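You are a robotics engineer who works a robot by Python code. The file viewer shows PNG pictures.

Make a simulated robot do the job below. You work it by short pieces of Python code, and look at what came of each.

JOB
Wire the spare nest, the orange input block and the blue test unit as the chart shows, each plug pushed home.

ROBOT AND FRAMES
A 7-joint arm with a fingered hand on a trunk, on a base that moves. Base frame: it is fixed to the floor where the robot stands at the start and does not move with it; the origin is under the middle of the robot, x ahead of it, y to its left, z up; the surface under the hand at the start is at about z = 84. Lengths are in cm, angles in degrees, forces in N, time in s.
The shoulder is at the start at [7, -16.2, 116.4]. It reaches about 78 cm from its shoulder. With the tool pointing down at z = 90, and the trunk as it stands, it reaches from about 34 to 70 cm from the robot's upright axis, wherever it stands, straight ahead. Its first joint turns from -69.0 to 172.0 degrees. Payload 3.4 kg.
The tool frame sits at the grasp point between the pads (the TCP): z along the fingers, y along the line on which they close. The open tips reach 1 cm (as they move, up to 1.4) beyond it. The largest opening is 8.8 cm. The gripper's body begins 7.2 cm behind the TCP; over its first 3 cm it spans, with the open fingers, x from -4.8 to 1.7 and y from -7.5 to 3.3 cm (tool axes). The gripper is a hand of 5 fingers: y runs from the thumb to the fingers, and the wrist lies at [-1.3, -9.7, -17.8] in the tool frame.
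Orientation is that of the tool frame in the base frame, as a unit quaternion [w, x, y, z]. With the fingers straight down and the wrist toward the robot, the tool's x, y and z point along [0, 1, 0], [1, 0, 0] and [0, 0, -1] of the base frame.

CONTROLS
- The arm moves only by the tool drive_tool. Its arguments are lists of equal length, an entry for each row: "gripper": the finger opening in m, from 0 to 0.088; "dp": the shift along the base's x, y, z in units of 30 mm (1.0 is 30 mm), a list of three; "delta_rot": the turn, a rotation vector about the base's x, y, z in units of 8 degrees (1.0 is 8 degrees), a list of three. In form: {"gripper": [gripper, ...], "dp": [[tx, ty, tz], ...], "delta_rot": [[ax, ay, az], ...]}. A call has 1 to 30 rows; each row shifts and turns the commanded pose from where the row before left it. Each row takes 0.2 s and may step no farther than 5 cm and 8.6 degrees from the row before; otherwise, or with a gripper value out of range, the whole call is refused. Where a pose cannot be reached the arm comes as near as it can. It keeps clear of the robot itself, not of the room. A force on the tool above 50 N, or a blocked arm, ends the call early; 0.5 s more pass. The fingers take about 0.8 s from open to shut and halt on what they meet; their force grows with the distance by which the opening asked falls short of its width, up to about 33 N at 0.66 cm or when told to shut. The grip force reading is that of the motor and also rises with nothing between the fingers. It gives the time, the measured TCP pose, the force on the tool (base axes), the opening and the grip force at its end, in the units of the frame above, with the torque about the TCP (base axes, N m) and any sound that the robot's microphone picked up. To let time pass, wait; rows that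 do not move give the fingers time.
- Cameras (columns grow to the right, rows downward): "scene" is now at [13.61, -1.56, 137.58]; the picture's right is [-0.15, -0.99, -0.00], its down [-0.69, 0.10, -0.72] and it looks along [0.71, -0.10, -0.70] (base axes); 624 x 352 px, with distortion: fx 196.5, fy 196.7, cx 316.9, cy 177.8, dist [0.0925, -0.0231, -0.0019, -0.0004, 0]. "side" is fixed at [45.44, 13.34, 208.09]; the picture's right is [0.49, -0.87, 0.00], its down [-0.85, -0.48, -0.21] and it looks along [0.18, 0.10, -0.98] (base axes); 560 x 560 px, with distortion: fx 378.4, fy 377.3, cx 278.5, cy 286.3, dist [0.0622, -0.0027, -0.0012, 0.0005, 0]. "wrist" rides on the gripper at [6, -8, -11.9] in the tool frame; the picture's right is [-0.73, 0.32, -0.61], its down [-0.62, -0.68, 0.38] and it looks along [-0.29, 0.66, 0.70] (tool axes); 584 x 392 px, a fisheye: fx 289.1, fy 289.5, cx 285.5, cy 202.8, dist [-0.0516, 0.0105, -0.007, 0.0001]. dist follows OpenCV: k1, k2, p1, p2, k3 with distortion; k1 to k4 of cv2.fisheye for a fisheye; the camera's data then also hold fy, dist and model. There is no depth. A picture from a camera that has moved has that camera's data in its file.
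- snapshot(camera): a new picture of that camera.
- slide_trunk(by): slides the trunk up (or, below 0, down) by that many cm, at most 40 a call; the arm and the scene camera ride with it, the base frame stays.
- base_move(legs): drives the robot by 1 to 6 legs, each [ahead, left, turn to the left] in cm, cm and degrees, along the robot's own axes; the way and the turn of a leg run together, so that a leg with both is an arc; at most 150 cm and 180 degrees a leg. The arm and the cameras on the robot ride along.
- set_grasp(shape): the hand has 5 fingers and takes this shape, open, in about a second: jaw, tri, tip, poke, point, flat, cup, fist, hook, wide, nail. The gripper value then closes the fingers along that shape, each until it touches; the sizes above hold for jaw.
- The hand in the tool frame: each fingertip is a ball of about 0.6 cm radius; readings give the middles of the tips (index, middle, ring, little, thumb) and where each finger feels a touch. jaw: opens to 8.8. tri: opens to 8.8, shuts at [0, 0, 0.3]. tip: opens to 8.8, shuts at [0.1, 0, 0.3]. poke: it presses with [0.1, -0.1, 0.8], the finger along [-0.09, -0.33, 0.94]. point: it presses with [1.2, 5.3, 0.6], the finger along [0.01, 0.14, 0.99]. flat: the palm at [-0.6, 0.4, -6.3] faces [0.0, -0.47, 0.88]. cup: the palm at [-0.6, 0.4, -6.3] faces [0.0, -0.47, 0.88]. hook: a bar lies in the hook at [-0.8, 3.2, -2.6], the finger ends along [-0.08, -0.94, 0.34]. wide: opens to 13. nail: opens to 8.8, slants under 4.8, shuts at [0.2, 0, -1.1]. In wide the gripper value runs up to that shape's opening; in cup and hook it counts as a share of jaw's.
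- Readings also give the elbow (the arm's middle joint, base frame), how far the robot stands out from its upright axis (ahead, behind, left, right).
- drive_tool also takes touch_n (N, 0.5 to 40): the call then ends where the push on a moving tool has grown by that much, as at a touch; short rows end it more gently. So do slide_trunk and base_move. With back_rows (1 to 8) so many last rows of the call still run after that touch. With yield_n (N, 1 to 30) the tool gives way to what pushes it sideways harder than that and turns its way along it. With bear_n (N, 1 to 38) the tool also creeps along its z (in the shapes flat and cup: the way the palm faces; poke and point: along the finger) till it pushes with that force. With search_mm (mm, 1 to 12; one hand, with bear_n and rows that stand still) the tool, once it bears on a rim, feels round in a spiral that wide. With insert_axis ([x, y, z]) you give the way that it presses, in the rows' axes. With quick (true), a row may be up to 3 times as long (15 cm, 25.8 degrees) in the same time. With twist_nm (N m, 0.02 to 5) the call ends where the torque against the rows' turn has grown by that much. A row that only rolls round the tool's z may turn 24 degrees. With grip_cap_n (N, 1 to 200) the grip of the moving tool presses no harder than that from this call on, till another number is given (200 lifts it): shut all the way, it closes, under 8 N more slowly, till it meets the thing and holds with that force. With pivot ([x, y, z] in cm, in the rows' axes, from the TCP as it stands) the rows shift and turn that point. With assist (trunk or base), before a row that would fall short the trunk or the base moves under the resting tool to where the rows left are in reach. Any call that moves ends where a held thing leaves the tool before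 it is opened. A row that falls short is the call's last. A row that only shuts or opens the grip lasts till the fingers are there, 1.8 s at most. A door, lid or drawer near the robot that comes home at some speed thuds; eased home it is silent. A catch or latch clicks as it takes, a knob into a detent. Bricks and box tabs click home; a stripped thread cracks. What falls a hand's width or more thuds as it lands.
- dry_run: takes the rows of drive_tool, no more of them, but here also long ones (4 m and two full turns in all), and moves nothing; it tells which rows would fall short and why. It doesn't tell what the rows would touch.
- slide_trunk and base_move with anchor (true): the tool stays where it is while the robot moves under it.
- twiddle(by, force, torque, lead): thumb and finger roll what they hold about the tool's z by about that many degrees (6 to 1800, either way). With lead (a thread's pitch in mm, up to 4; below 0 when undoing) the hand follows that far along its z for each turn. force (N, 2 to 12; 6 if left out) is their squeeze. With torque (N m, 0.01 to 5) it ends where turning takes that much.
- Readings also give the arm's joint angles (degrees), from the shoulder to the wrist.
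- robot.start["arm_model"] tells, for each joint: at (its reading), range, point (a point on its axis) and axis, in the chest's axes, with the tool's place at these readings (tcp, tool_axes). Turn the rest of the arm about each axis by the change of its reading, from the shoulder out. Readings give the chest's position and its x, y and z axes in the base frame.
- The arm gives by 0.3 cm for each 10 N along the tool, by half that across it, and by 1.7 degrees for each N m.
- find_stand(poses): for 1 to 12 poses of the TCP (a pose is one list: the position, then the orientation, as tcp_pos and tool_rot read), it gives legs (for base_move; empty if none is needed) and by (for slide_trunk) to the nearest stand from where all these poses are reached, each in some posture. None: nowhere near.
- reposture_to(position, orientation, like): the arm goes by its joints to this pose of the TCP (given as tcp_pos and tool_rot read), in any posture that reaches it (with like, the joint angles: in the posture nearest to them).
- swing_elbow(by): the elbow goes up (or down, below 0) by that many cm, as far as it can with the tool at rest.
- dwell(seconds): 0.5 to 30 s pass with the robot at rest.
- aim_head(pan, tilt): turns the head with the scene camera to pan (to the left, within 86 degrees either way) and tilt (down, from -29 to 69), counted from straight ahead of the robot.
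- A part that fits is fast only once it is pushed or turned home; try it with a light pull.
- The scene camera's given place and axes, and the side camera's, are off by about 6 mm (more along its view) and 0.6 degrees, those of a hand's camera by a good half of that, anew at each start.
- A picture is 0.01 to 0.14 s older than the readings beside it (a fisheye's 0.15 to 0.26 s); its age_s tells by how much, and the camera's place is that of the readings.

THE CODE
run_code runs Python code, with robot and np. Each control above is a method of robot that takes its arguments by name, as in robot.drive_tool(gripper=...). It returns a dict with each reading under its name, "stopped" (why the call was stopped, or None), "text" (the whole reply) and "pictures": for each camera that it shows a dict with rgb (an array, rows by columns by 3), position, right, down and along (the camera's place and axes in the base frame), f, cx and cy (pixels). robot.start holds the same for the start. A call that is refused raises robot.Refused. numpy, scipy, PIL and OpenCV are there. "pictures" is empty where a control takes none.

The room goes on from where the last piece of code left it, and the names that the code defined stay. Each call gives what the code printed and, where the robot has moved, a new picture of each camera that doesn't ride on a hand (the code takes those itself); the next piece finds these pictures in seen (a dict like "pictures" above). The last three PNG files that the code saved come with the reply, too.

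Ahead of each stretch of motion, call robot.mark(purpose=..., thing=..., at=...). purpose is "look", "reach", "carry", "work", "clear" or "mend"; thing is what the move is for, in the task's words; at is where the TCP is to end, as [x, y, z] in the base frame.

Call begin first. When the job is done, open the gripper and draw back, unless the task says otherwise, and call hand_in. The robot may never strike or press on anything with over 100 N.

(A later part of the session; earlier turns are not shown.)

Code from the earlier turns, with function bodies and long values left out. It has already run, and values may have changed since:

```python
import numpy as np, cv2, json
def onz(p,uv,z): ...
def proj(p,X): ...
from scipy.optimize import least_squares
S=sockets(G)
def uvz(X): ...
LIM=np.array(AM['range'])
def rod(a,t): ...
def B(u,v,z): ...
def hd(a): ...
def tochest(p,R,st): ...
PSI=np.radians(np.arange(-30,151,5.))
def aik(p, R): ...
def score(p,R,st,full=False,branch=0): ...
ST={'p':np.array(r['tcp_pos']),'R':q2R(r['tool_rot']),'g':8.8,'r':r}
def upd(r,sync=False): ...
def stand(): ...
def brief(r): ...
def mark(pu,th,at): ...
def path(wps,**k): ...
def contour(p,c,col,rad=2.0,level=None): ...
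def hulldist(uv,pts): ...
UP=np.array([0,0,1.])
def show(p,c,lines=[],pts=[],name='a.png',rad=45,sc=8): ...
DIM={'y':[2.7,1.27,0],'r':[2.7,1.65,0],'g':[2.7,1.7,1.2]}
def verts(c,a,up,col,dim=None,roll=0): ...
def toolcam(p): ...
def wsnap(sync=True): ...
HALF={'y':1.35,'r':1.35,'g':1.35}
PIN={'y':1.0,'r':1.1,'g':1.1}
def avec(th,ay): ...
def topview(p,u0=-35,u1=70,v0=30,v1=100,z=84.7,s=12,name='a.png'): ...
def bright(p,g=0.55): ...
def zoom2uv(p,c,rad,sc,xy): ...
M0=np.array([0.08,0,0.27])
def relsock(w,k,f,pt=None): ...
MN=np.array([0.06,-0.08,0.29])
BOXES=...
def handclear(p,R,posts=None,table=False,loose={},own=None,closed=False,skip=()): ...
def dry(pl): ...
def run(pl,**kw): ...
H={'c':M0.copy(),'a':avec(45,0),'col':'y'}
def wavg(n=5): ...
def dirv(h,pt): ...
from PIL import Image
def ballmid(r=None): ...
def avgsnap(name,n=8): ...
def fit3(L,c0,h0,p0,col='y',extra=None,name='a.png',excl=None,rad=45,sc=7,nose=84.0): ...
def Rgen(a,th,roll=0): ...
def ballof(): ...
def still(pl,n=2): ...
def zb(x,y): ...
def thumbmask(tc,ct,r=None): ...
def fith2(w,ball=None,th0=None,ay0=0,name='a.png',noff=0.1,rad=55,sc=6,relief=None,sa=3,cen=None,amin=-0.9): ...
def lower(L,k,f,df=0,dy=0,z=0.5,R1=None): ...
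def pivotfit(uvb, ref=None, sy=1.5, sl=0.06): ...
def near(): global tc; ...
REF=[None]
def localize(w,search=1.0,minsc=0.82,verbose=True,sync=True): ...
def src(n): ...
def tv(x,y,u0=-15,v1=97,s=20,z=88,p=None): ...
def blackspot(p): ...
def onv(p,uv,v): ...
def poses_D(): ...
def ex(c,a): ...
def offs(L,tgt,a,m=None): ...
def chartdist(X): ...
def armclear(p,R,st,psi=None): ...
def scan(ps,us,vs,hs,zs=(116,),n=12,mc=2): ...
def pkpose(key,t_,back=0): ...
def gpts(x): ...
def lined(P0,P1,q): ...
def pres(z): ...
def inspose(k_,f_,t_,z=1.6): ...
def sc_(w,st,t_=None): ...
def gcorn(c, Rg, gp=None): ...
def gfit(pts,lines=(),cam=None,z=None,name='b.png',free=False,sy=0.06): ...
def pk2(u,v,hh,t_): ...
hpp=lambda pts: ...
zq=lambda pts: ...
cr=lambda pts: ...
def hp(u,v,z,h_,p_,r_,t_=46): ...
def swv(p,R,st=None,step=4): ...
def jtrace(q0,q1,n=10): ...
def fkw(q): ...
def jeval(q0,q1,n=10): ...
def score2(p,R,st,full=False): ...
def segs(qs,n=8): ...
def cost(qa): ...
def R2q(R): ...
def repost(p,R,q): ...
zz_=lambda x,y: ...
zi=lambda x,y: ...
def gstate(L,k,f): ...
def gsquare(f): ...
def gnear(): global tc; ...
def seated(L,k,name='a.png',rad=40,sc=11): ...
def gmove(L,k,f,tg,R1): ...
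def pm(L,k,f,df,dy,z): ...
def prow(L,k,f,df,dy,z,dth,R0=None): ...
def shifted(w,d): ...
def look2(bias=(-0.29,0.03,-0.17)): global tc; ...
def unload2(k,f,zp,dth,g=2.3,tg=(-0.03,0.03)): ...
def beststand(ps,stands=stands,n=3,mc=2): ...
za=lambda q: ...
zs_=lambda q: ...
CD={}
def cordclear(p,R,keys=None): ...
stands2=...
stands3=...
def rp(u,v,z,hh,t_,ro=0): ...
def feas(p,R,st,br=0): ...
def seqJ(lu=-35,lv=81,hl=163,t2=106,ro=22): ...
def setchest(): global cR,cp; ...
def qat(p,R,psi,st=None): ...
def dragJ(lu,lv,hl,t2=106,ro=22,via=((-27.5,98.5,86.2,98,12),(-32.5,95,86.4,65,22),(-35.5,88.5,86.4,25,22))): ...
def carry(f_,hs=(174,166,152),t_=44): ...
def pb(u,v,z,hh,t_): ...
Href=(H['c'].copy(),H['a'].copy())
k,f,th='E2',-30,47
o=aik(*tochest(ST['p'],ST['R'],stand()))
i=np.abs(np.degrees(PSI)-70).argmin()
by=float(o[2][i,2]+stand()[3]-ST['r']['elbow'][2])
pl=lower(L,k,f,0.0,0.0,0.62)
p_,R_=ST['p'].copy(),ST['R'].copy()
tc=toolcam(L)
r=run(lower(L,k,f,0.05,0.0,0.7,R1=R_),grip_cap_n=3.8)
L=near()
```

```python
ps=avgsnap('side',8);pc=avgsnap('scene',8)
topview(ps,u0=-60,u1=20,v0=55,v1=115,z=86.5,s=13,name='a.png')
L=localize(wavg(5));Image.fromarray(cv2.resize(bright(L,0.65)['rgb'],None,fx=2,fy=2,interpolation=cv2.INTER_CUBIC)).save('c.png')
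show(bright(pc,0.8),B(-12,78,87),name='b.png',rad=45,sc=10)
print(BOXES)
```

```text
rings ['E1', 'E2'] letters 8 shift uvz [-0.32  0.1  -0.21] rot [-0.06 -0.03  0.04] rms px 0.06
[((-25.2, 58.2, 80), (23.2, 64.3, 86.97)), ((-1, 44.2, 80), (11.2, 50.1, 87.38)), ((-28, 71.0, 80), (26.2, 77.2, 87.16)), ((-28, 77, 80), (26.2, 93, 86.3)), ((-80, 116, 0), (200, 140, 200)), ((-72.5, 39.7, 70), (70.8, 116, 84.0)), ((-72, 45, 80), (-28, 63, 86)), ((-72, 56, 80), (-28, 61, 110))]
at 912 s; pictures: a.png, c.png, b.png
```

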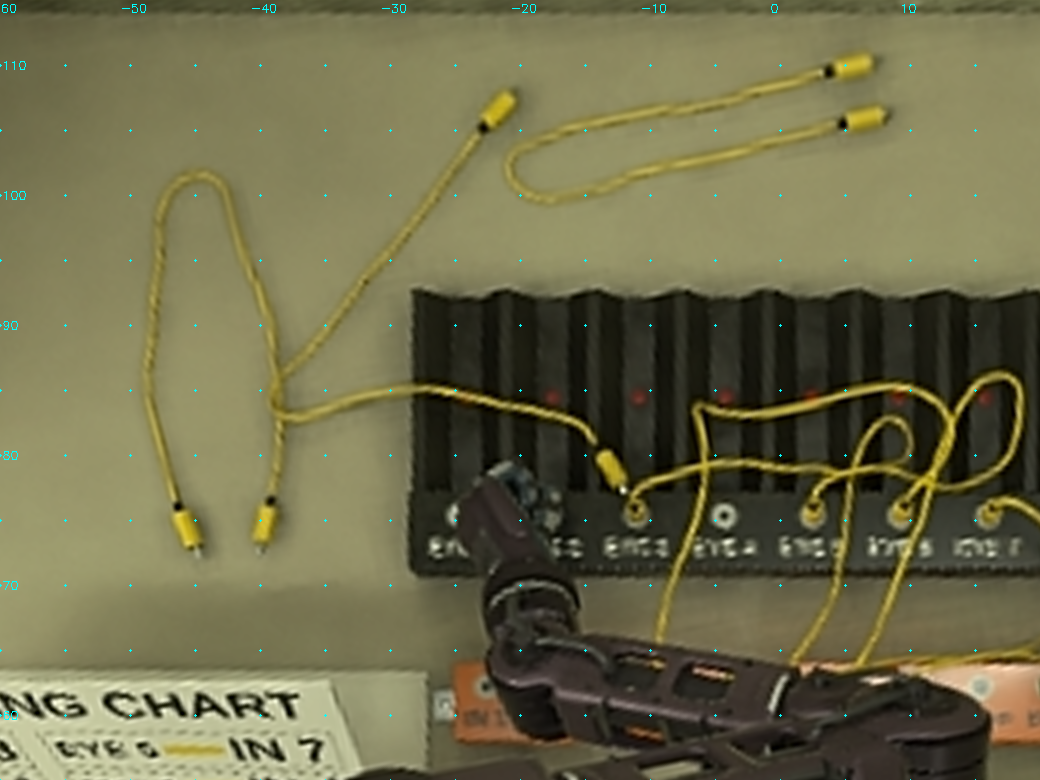

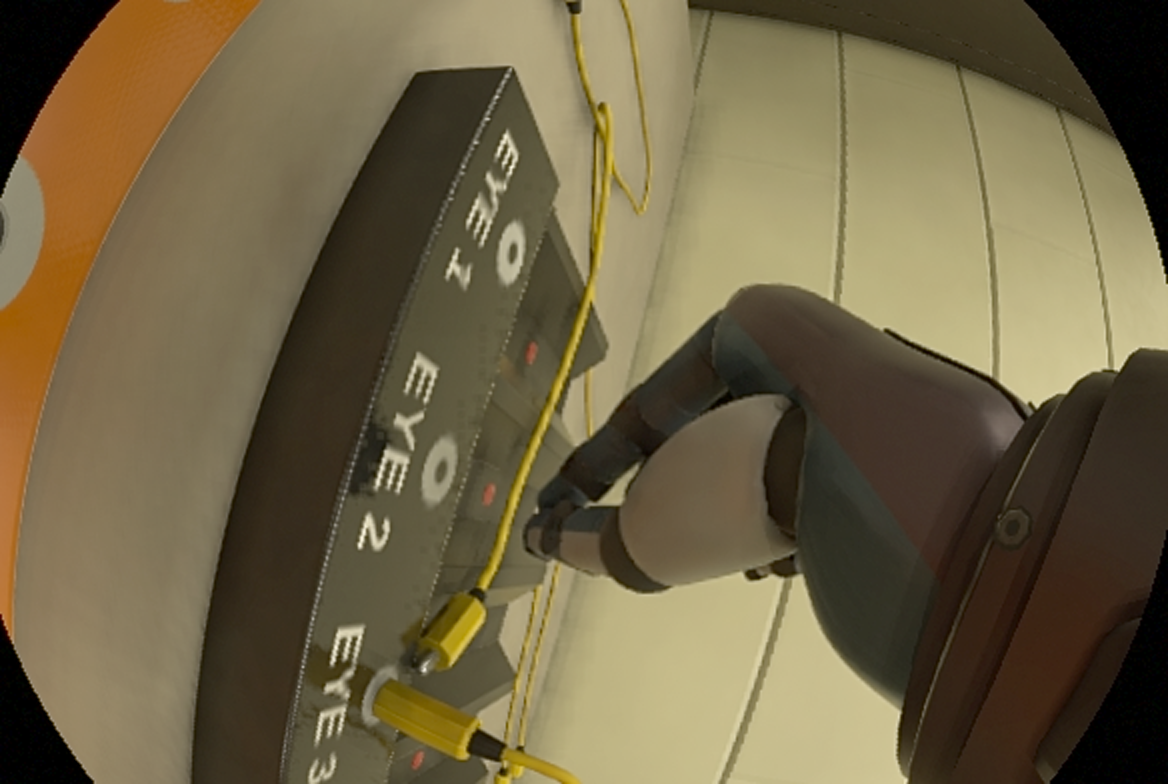

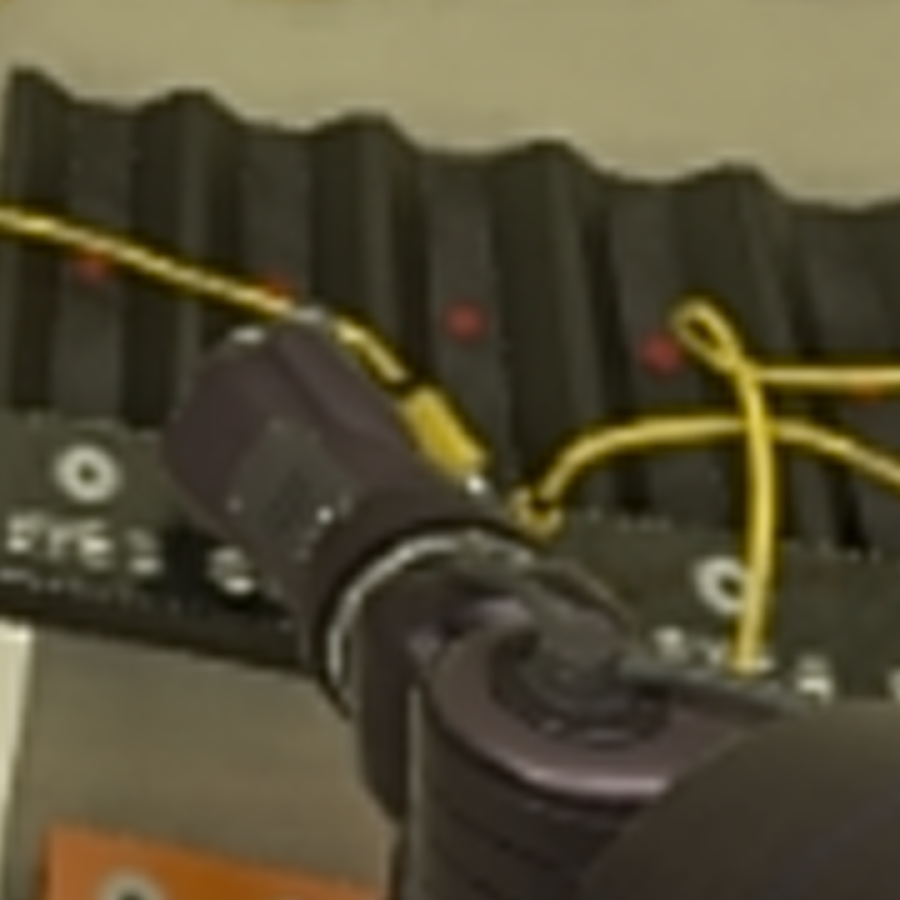

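```python
cs=contour(ps,B(-13,78.8,87.3),'y');print(len(cs))
def ex(c,a):
    e=hulldist(proj(ps,verts(c,a,UP,'y')),cs)[0];m=proj(ps,c)[0]-cs.mean(0)
    return list(m/0.7)
c,a,x=fit3(L,B(-13,78.8,87.3),212,0,extra=ex,nose=None,name='a.png')
print('pin tip',uvz(c+a*2.2),'rear',uvz(c-a*2.3))
show(bright(L,0.5),B(-13,78.8,87.3),name='b.png',rad=60,sc=8)
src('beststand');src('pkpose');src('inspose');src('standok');print(len(stands2),len(stands3));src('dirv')
print({k_:v_.round(1).tolist() for k_,v_ in CD.items() if k_ in 'AD'})
```

```text
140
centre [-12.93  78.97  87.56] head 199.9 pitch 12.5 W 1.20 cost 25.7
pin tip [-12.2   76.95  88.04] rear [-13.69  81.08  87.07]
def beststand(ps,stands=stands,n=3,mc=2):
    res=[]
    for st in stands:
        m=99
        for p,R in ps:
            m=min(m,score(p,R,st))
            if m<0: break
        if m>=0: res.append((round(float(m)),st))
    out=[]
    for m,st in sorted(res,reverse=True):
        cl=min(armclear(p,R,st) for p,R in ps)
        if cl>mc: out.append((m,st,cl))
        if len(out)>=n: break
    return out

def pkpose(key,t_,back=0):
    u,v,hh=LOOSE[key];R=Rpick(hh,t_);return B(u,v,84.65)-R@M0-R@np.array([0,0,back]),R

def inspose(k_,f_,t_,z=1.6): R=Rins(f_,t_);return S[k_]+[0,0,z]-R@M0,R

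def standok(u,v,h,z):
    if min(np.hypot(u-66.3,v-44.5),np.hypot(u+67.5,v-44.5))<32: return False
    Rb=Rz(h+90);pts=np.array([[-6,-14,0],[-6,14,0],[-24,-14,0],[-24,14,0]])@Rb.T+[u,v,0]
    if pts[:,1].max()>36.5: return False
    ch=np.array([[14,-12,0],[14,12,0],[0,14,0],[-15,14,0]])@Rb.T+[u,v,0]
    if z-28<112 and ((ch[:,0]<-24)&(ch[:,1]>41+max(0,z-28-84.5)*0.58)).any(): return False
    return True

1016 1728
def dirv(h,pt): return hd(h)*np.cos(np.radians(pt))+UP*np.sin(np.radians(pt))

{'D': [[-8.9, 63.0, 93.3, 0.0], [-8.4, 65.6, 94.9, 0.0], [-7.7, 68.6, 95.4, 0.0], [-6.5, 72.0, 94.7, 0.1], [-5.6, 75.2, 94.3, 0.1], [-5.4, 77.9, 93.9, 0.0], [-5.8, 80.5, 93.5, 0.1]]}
at 912 s; pictures: a.png, b.png
```

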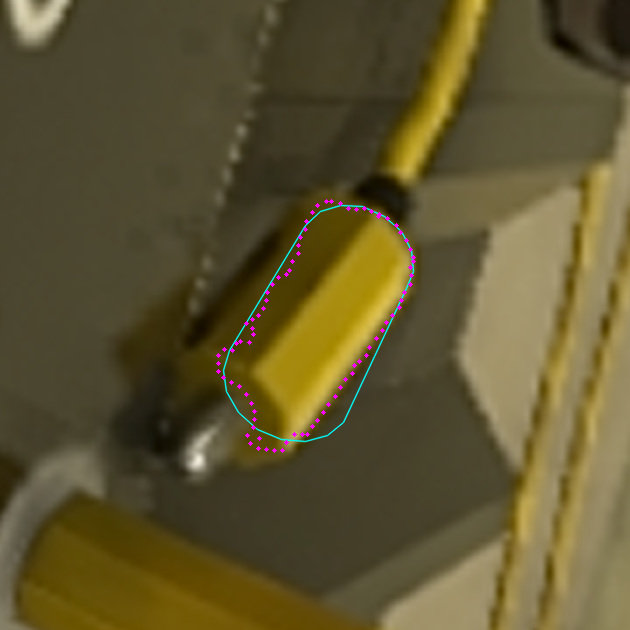

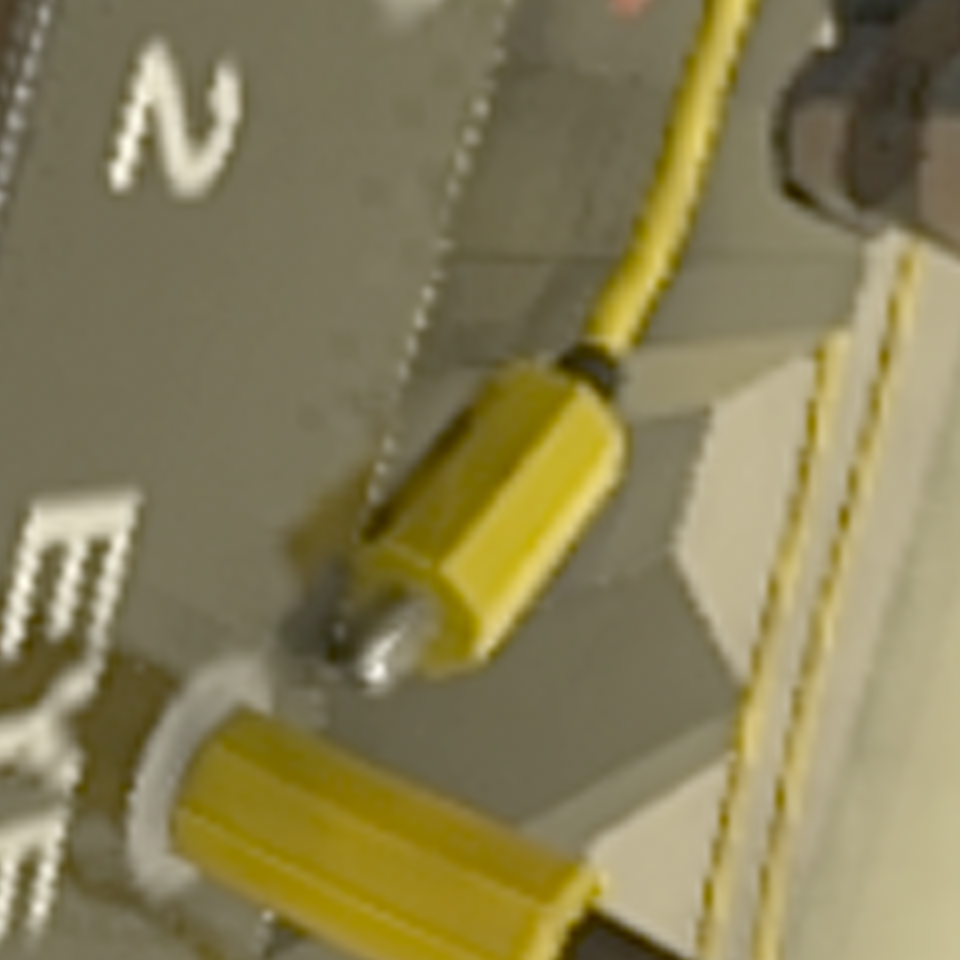

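```python
show(bright(ps,0.8),B(-13,78.8,87.3),pts=[proj(ps,[S['E3']+[0,0,2.7],S['E4']])],name='a.png',rad=20,sc=22)
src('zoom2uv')
```

```text
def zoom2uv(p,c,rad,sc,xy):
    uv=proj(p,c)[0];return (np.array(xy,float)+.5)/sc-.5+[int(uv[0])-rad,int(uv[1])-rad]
at 912 s; pictures: a.png
```

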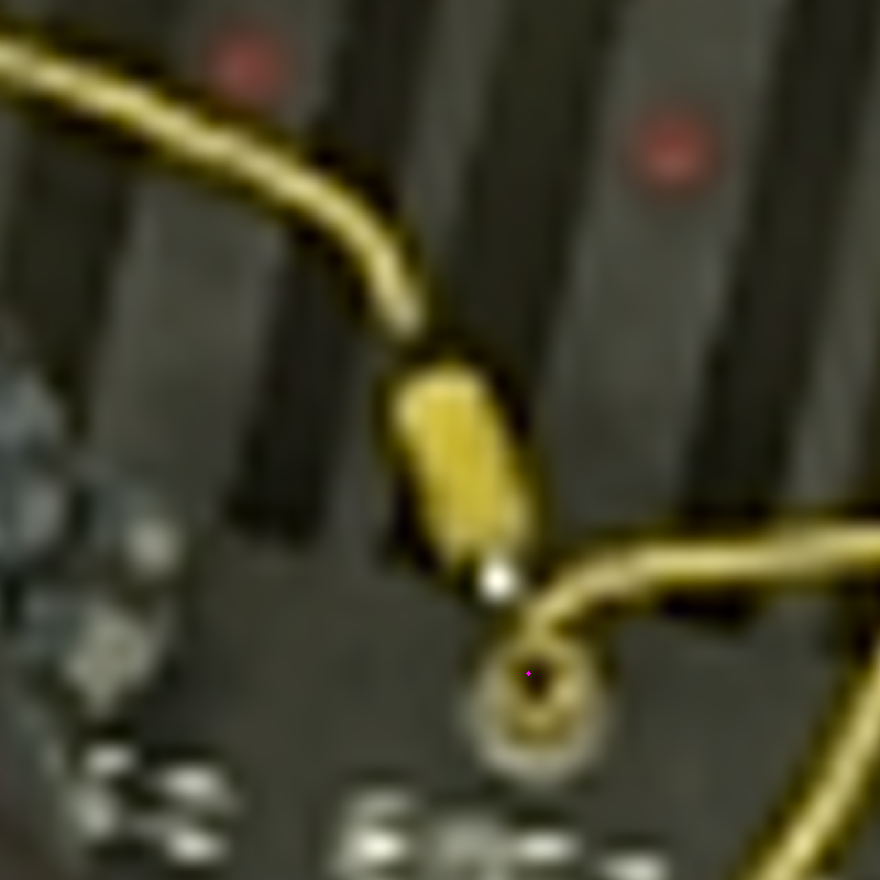

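```python
c0=B(-13,78.8,87.3);zs_=lambda x,y:zoom2uv(ps,c0,20,22,(x,y));zw=lambda x,y:zoom2uv(L,c0,60,8,(x,y))
off=proj(ps,S['E3']+[0,0,3.2])[0]-zs_(536,680);print(off)
def res(x):
    a=dirv(x[3],x[4]);c=x[:3]
    return np.r_[(proj(L,c+a*2.02)[0]-zw(378,660))/0.6,(proj(L,c-a*2.35)[0]-zw(604,350))/0.8,(proj(ps,c+a*2.02)[0]-off-zs_(498,580))/0.5,(proj(ps,c-a*2.35)[0]-off-zs_(412,332))/0.5,(proj(ps,c)[0]-off-zs_(463,468))/0.4]
s=least_squares(res,np.r_[c0,210,0],x_scale=[1,1,1,20,20]);x=s.x;print(uvz(x[:3]),x[3:],s.cost);CJ,hJ,pJ=x[:3].copy(),x[3],x[4]
show(bright(L,0.5),c0,[hulldist(proj(L,verts(CJ,dirv(hJ,pJ),UP,'y')),np.zeros((1,2)))[1]],name='b.png',rad=60,sc=8)
for t_ in (46,52,58):
    R=Rgen(dirv(hJ,pJ),t_,0);p=CJ-R@M0
    print(t_,'here',round(score(p,R,stand()),1),handclear(p,R),cordclear(p,R))
    print('   ',beststand([(p,R),inspose('E2',-40,44,3.0)],stands3,n=4))
```

```text
[-0.45 -0.7 ]
[-12.9   78.84  87.36] [213.97   2.14] 4.9212839092107235
46 here -37.9 (-0.2, 'itip/2') []
    []
52 here -18.0 (-0.2, 'itip/2') []
    []
58 here -7.8 (-0.2, 'itip/2') []
    []
at 912 s; pictures: b.png
```

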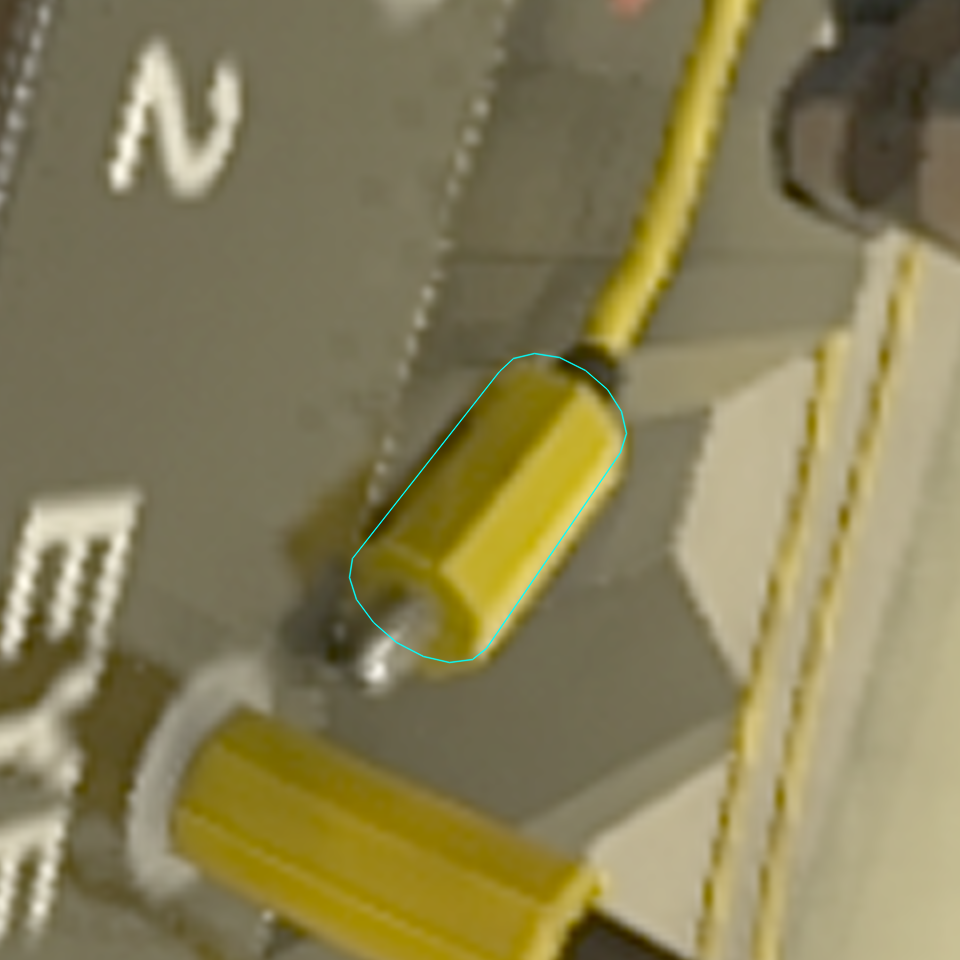

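```python
def ray(p,uv):
    a=onz(p,uv,80.0)[0];o=np.array(p['position']);d=a-o;return o,d/np.linalg.norm(d)
for xy in ((860,320),(858,270),(712,410),(672,548),(748,700)):
    uv=zw(*xy);X=least_squares(lambda x:proj(L,B(x[0],92.4,x[1]))[0]-uv,[-12,86]).x;print(xy,X)
st=stand()
for t_ in (50,55,60,65,70):
    print(t_,[(ro,round(float(score(CJ-Rgen(dirv(hJ,pJ),t_,ro)@M0,Rgen(dirv(hJ,pJ),t_,ro),st)))) for ro in (-40,-30,-20,-10,0,10,20,30)])
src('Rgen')
for t_,ro in ((55,-20),(55,20),(60,0),(65,0)):
    R=Rgen(dirv(hJ,pJ),t_,ro);p=CJ-R@M0
    print(t_,ro,handclear(p,R),'index z',(R@[0,1,0])[2].round(2),beststand([(p,R),inspose('E2',-35,44,3.0)],stands3,n=4))
```

```text
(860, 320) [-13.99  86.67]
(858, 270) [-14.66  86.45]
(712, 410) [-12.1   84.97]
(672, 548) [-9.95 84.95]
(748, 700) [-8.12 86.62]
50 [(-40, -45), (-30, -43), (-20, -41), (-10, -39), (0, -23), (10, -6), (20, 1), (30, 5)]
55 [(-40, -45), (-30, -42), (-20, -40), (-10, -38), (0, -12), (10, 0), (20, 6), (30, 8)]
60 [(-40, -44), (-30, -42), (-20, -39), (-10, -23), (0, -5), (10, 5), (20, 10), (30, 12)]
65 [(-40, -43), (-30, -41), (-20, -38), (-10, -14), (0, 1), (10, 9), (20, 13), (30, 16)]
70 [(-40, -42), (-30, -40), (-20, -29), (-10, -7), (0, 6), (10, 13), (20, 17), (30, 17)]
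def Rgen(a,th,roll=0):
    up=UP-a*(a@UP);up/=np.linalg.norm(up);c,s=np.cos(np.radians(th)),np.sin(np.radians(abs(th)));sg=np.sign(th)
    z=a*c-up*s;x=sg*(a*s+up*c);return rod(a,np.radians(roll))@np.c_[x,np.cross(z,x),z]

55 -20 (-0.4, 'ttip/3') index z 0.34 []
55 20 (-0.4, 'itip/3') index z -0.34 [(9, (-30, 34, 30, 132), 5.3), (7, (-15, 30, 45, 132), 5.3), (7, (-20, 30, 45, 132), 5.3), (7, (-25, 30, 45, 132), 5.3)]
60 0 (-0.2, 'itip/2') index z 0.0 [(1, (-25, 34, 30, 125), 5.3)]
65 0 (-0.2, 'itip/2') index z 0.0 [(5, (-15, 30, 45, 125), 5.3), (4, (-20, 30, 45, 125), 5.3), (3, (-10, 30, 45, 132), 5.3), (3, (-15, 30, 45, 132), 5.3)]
at 912 s; pictures: none, as the robot has not moved
```

```python
import time
def autofit(w,ref=None,ft=None,name=None,th0=None):
    c0,a0=ref or Href;col=H['col'];tcx=toolcam(w);r_={'fingertips':ft if ft is not None else ST['r']['fingertips']};ft=np.array(r_['fingertips'])
    m=(ft[0]+ft[4])/2;ax=ft[0]-ft[4];ax/=np.linalg.norm(ax);n=np.cross(a0,ax);n/=np.linalg.norm(n);m=c0+a0*((m-c0)@a0)
    ct=contour(bright(tcx,0.7),c0+a0*0.5,col,rad=2.0);ct=ct[thumbmask(tcx,ct,r_)]
    e0,e1=proj(tcx,[c0,c0+a0]);d_=e1-e0;ct=ct[(ct-e0)@d_/(d_@d_)>-0.9]
    def ps_(x):
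        Q=rod(ax,np.radians(x[0]))@rod(n,np.radians(x[1]));a=Q@a0;return m+Q@(c0-m)+a*x[2]+np.cross(a,ax)*x[3]+ax*x[4],a
    def V(x): c,a=ps_(x);return proj(tcx,verts(c,a,np.cross(a,[0,1.,0]),col,[DIM[col][0]+.05,x[5],DIM[col][2]]))
    def res(x):
        e=hulldist(V(x),ct)[0]/0.5;e=np.sign(e)*np.sqrt(1.5*np.log1p(e*e/1.5))*0.6
        return np.r_[e,x[0]/25,x[1]/1.2,x[2]/0.08,x[3]/0.04,x[4]/0.04,(x[5]-DIM[col][1]-0.04)/0.05]
    s=least_squares(res,np.r_[8 if th0 is None else th0,.01,.001,.001,.001,DIM[col][1]+0.04],x_scale=[10,10,1,1,1,1],max_nfev=25,diff_step=None);c,a=ps_(s.x)
    ok=len(ct)>25 and s.cost<0.45*len(ct)
    if name:
        show(bright(tcx,0.6),M0+avec(46,0)*1.2,[hulldist(V(s.x),ct)[1]],[ct,proj(tcx,c+a*(HALF[col]+PIN[col]-0.25))],name,rad=55,sc=8)
    return ok,c,a,s
w0=REF[0];t0=time.time();ft0=[[0.05,0.91,0.35],0,0,0,[0.0,-1.21,0.27]];ft0[1]=ft0[2]=ft0[3]=[0,0,0]
ok,c,a,s=autofit(w0,ft=ft0);print(time.time()-t0,ok,s.x,s.cost,'theta',np.degrees(np.arctan2(a[0],a[2])),np.degrees(np.arcsin(a[1])),c+a*2.02,'manual',ballof())
autofit(w0,ft=ft0,name='a.png')
t0=time.time();localize(wsnap(False),sync=False);print(time.time()-t0)
```

```text
0.19707918167114258 True [18.56  0.01 -0.01  0.04 -0.07  1.31] 6.842556975713228 theta 68.17438461261334 -5.298115599113321 [ 2.21 -0.43  1.32] manual [ 2.29 -0.38  1.43]
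rings ['E1', 'E2'] letters 8 shift uvz [-0.32  0.1  -0.21] rot [-0.06 -0.03  0.04] rms px 0.06
1.1660051345825195
at 912 s; pictures: a.png
```

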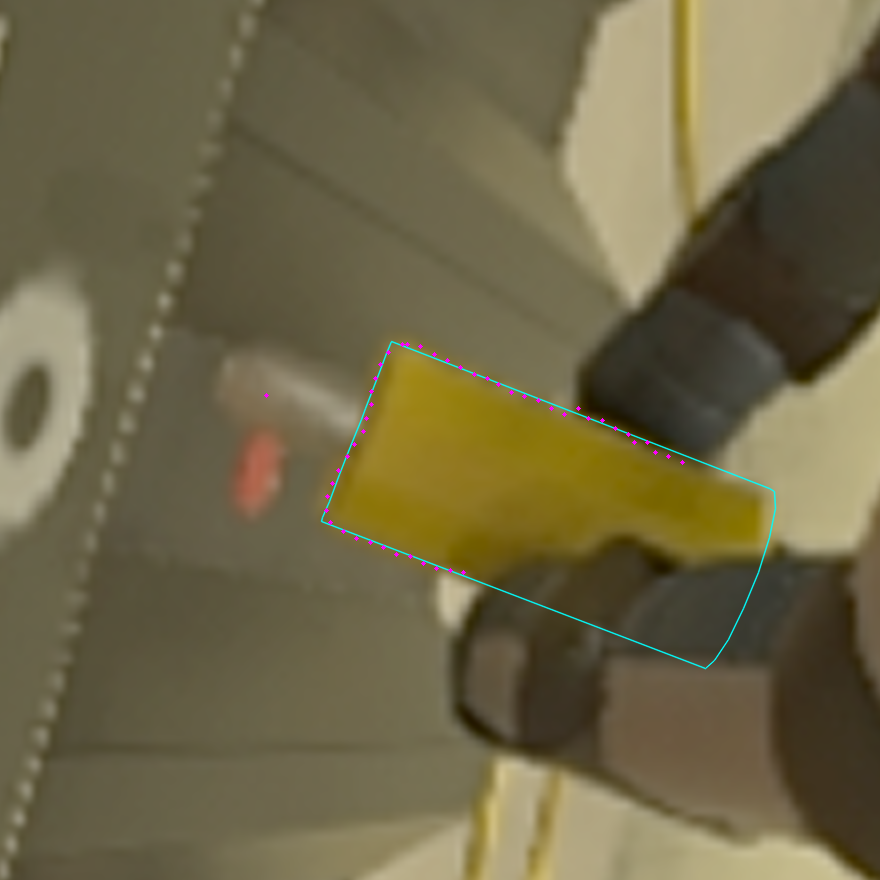

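```python
aJ=dirv(hJ,pJ);Rp=Rgen(aJ,66,7);pp=CJ-aJ*0.2-Rp@M0;phv=pp-Rp@np.array([0,0.3,2.6]);print(M0,MN)
g=2.1
wps=[hp(-18.5,75.5,93,156,70,0,50)+(g,),hp(-17,77,93.5,180,30,0,60)+(g,),(phv+[0,0,1.0],Rp,g),(phv,Rp,g)]
pl=still(path(wps,blend=2));print([round(float(score(p,R,stand()))) for p,R,_ in pl]);print(dry(pl),min(handclear(p,R) for p,R,_ in pl),[cordclear(p,R) for p,R,_ in pl if cordclear(p,R)])
rest=[(pp,Rp,g),hp(-14.5,77.3,89,205,0,-4,62)+(0,),hp(-17.5,74.5,88.2,188,0,0,52)+(0,),hp(-19.5,73.2,87.85,175,0,0,42)+(0,)]
pl2=path(rest,p0=phv,R0=Rp,blend=1,v=1.5);print(len(pl2),dry(pl+pl2),[handclear(p,R,closed=True) for p,R,_ in pl2])
for h_,p_,z_ in ((175,0,87.85),(160,10,89),(150,35,90.5),(145,60,91),(142,90,90.5)):
    p,R=hp(-19,74,z_,h_,p_,0,44);fe=feas(p,R,stand());print(h_,p_,fe[0][0],fe[-1][0],[q for s_,q in fe if s_ in (59,)],[q for s_,q in fe if s_ in (75,)],handclear(p,R,closed=True))
```

```text
[0.08 0.   0.27] [ 0.06 -0.08  0.29]
[15, 14, 12, 12, 15, 19, 21, 20, 19, 19, 19, 22, 20, 14, 8, 6, 5, 5, 5]
True (2.0, 'itip/2') []
10 True [(1.5, 'itip/2'), (0.6, 'itip/2'), (0.2, 'itip/2'), (0.8, 'itip/2'), (0.8, 'itip/2'), (0.6, 'itip/2'), (0.4, 'itip/2'), (0.2, 'ttip/2'), (0.1, 'ttip/2'), (-0.1, 'ttip/2')]
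175 0 85 115 [] [] (-0.1, 'ttip/2')
160 10 55 110 [[-25, 53, 15, 87, 109, -73, -45]] [[-29, 62, 6, 87, 121, -63, -50]] (1.1, 'itip/2')
150 35 35 85 [[-44, 47, 29, 116, 79, -53, -25]] [[-53, 57, 27, 116, 83, -40, -22]] (2.6, 'itip/2')
145 60 14 125 [[-48, 43, 23, 133, 31, -51, 1]] [[-55, 55, 20, 133, 23, -44, 18]] (3.1, 'itip/2')
142 90 -14 90 [[-42, 43, -5, 136, -27, -65, 21]] [[-39, 56, -15, 136, -29, -71, 35]] (2.6, 'itip/2')
at 912 s; pictures: scene, side
```

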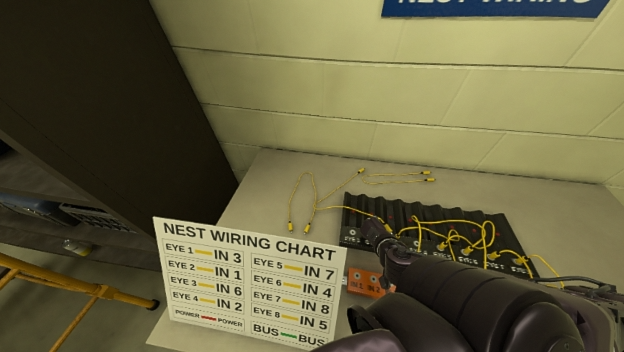

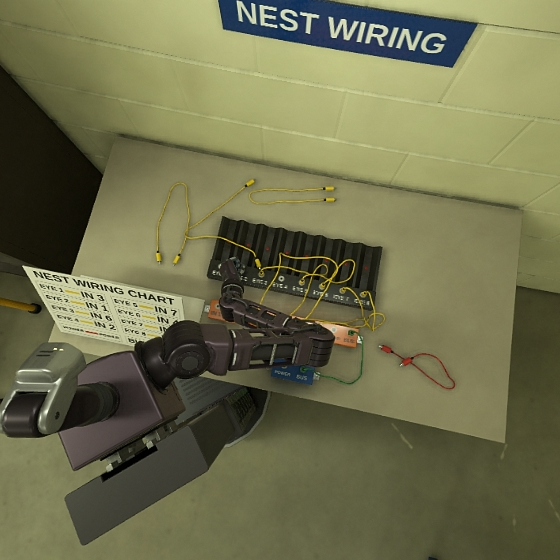

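```python
mark('mend','yellow plug that slipped onto the nest',phv)
r=run(pl);REF[0]=None;th=66
L=localize(wavg(5));tc=toolcam(L)
show(bright(L,0.55),CJ,[hulldist(proj(L,verts(CJ,aJ,UP,'y')),np.zeros((1,2)))[1]],[proj(L,[CJ+aJ*2.02,CJ-aJ*2.35])],name='a.png',rad=55,sc=8)
Image.fromarray(cv2.resize(bright(L,0.65)['rgb'],None,fx=2,fy=2,interpolation=cv2.INTER_CUBIC)).save('c.png')
```

```text
t 915.9 uvz [-13.48  80.13  90.1 ] err [ 0.11 -0.27  0.19] [ 0.18 -0.05 -0.16] F [-0.7, 0.3, -0.1] open 2.21 0.1 q [ 50.  74. -85.  70. 123. -80. -91.] stop None
   | mean force: [-0.21, 0.18, -0.66]
   | joints allow a turn about the tool's z of: [130.0, 0.0]
rings ['I1', 'I2', 'I3'] letters 0 shift uvz [-0.15  0.08 -0.03] rot [ 0.03 -0.01 -0.04] rms px 0.04
at 916 s; pictures: scene, side, a.png, c.png
```

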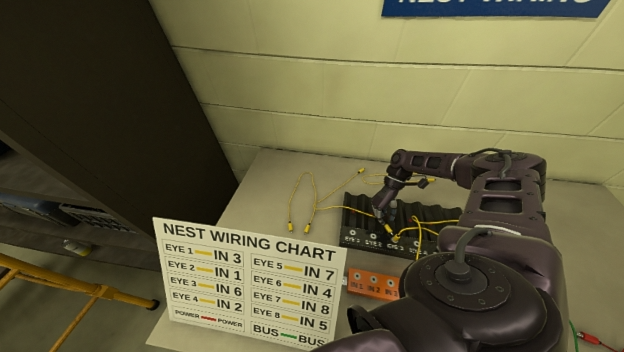

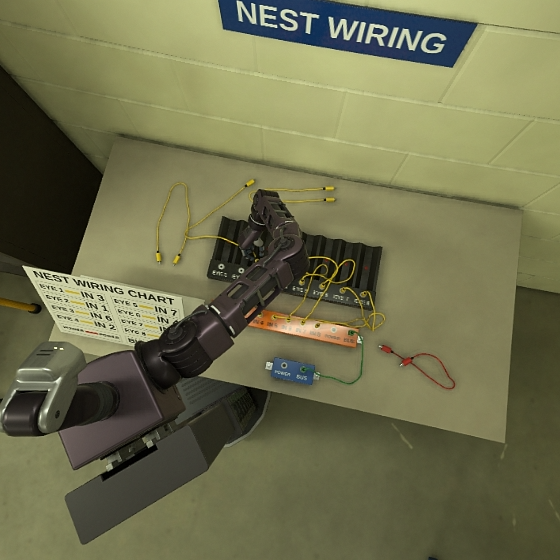

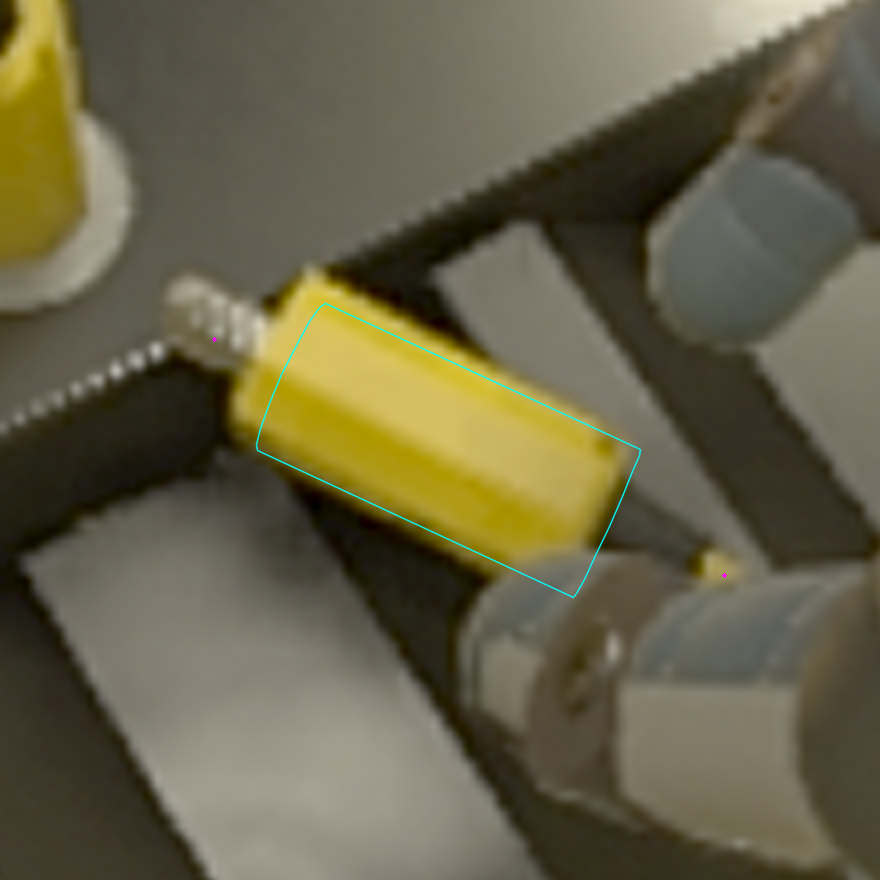

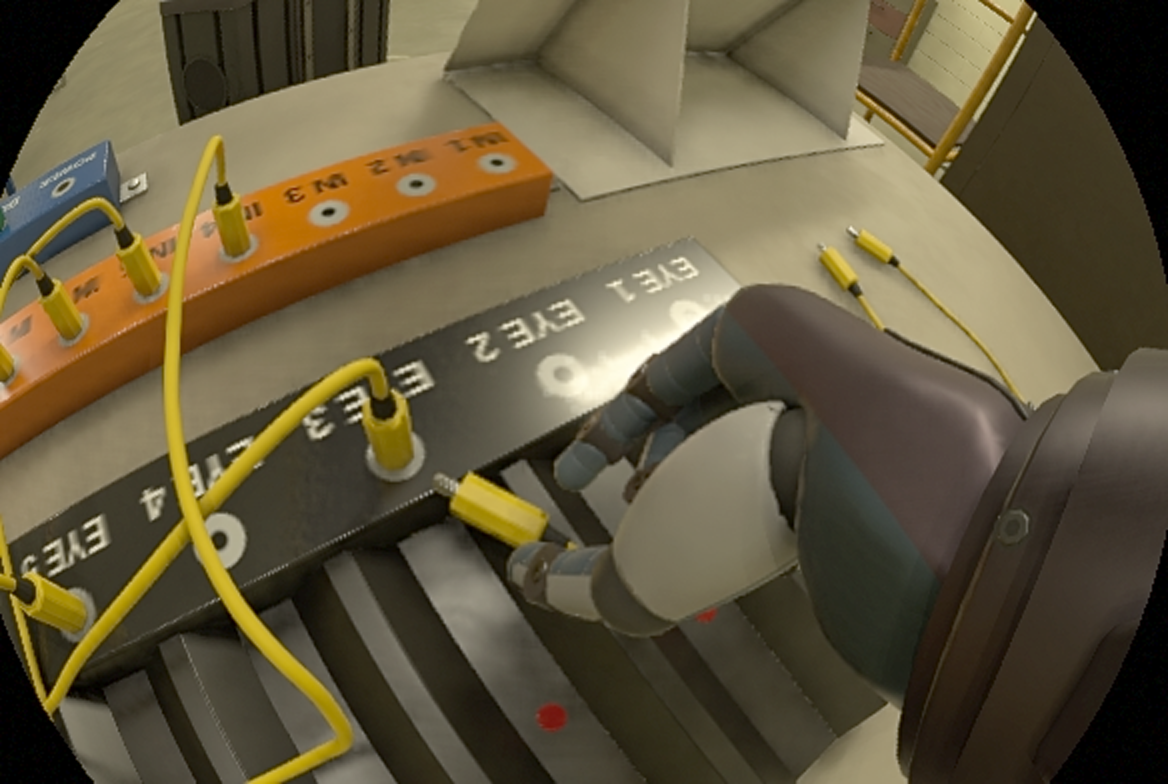

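```python
L=localize(wavg(5),minsc=0.6);tc=toolcam(L)
zw2=lambda x,y:zoom2uv(L,CJ,55,8,(x,y));bw=zw2(194,306)
ex=lambda c,a:[((c+a*2.02)[2]-87.41)/0.04,(np.degrees(np.arcsin(a[2]))-2)/2]+list((proj(L,c+a*2.02)[0]-bw)/0.5)
c,a,x=fit3(L,CJ,hJ,pJ,extra=ex,nose=None,name='a.png',excl=lambda ct:thumbmask(tc,ct))
show(bright(L,0.8),B(-12,76,87.2),[proj(L,[S[q]+0.9*hd(a_) for a_ in range(0,361,15)]) for q in ('E2','E3','E4')],name='b.png',rad=110,sc=4)
print(uvz(c+a*2.02))
```

```text
rings ['E4', 'I1', 'I2', 'I3'] letters 0 shift uvz [-0.17  0.1  -0.03] rot [0.03 0.02 0.03] rms px 0.03
centre [-12.83  78.62  87.34] head 210.6 pitch 2.5 W 1.39 cost 11.5
[-11.81  76.88  87.42]
at 916 s; pictures: a.png, b.png
```

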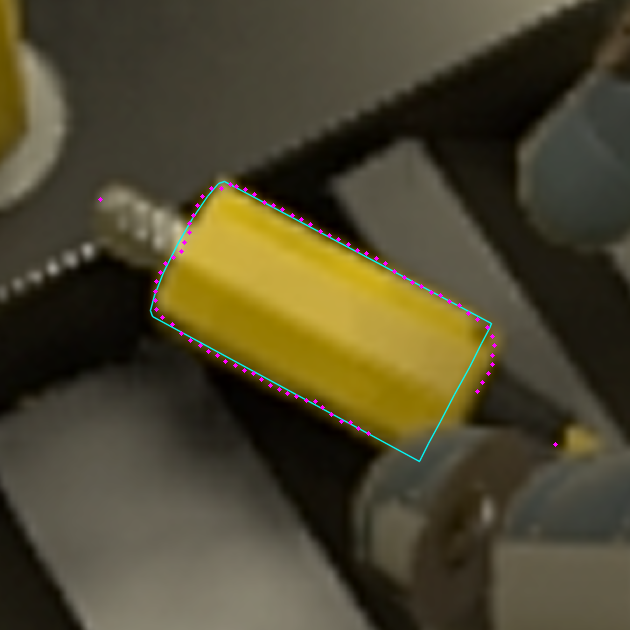

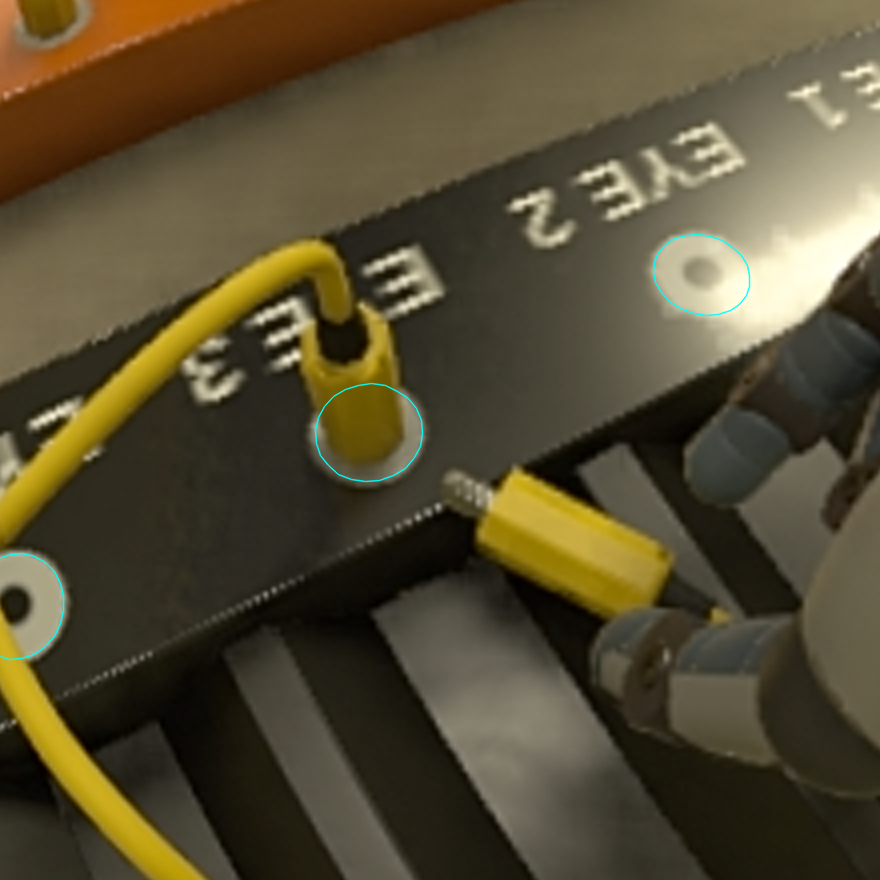

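```python
CJ=B(-12.88,78.68,87.37);hJ=213;aJ=dirv(hJ,2.3)
for t_,ro in ((66,7),(66,3),(70,3),(72,2)):
    R=Rgen(aJ,t_,ro);p=CJ-aJ*0.2-R@MN;print(t_,ro,[(s_,q[5]) for s_,q in feas(p,R,stand())])
print(ST['r']['elbow']);o=aik(*tochest(ST['p'],ST['R'],stand()));print([(int(np.degrees(PSI[i])),round(float(o[2][i,2]+stand()[3]),1),o[0][i].round().astype(int).tolist()) for i in range(len(PSI)) if 70<np.degrees(PSI[i])<130][::2])
```

```text
66 7 [(105, -77), (110, -75), (115, -73), (119, -71), (125, -69), (130, -67)]
66 3 [(110, -78), (115, -76), (119, -75), (125, -73), (130, -72)]
70 3 [(100, -78), (105, -76), (110, -74), (115, -72), (119, -70), (125, -68), (130, -67)]
72 2 [(100, -77), (105, -74), (110, -72), (115, -70), (119, -69), (125, -67), (130, -66)]
[68.66, 23.39, 121.57]
[(75, 116.3, [21, 66, -35, 66, 104, -95, -87]), (85, 118.3, [30, 70, -53, 66, 112, -90, -89]), (95, 120.3, [44, 72, -75, 66, 120, -84, -92]), (105, 122.2, [61, 73, -99, 66, 128, -79, -95]), (115, 123.8, [76, 71, -122, 66, 137, -75, -99]), (125, 125.3, [86, 67, -141, 66, 147, -72, -104])]
at 916 s; pictures: none, as the robot has not moved
```

```python
th=71;Rp=Rgen(aJ,th,3);pp=CJ-aJ*0.2-Rp@MN
mark('reach','yellow plug',pp)
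r=run(still(path([(pp-Rp@np.array([0,0,0.9])+[0,0,0.1],Rp,2.1)],v=1.5),1))
L=localize(wavg(2),minsc=0.6)
r=run(still(path([(pp+[0,0,0.03],Rp,2.1)],v=0.5)),touch_n=3)
L=localize(wavg(3),minsc=0.6);tc=toolcam(L)
d=Rp.T@(L['t']+L['Rt']@ballmid()-CJ);print('ballmid-plug: along %.2f side %.2f up %.2f'%(d@avec(th,0),d[1],(Rp@d)[2]),r['fingertips'])
show(bright(L,0.6),CJ,[hulldist(proj(L,verts(CJ,aJ,UP,'y')),np.zeros((1,2)))[1]],[proj(L,[CJ+aJ*2.02,CJ-aJ*2.35])],name='a.png',rad=55,sc=8)
```

```text
t 916.8 uvz [-13.17  79.06  88.66] err [-0.06 -0.22  0.12] [-0.43  0.01 -0.03] F [0.4, 0.1, 0.2] open 2.21 0.0 q [ 45.  76. -84.  72. 128. -74. -98.] stop None
   | joints allow a turn about the tool's z of: [60.0, -10.0]
rings ['I1', 'I2', 'I3'] letters 3 shift uvz [-0.16  0.12 -0.07] rot [-0.05 -0.18  0.06] rms px 0.13
t 918.1 uvz [-13.1   78.72  87.81] err [-0.18 -0.11  0.17] [ 0.25  0.21 -0.03] F [0.3, -0.7, 2.4] open 2.04 0.0 q [  44.   76.  -84.   71.  129.  -74. -100.] stop stopped in row 4: the force on the tool changed by as much as was asked; the commanded pose now lies on the row's line, as far along as the tool got
   | touch: [[-0.46, 1.71, 0.92], -, -, -, -]
   | joints allow a turn about the tool's z of: [60.0, -10.0]
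   | stopped in row 4: the force on the tool changed by as much as was asked; the commanded pose now lies on the row's line, as far along as the tool got
rings ['I1', 'I2', 'I3'] letters 3 shift uvz [-0.21  0.16 -0.05] rot [ 0.01 -0.01 -0.01] rms px 0.05
ballmid-plug: along -0.27 side 0.22 up 0.13 [[0.0, 1.63, 0.43], [-0.75, -0.35, -3.99], [-2.11, -0.56, -4.68], [-2.95, -0.71, -5.17], [0.02, -1.66, 0.21]]
at 918 s; pictures: scene, side, a.png
```

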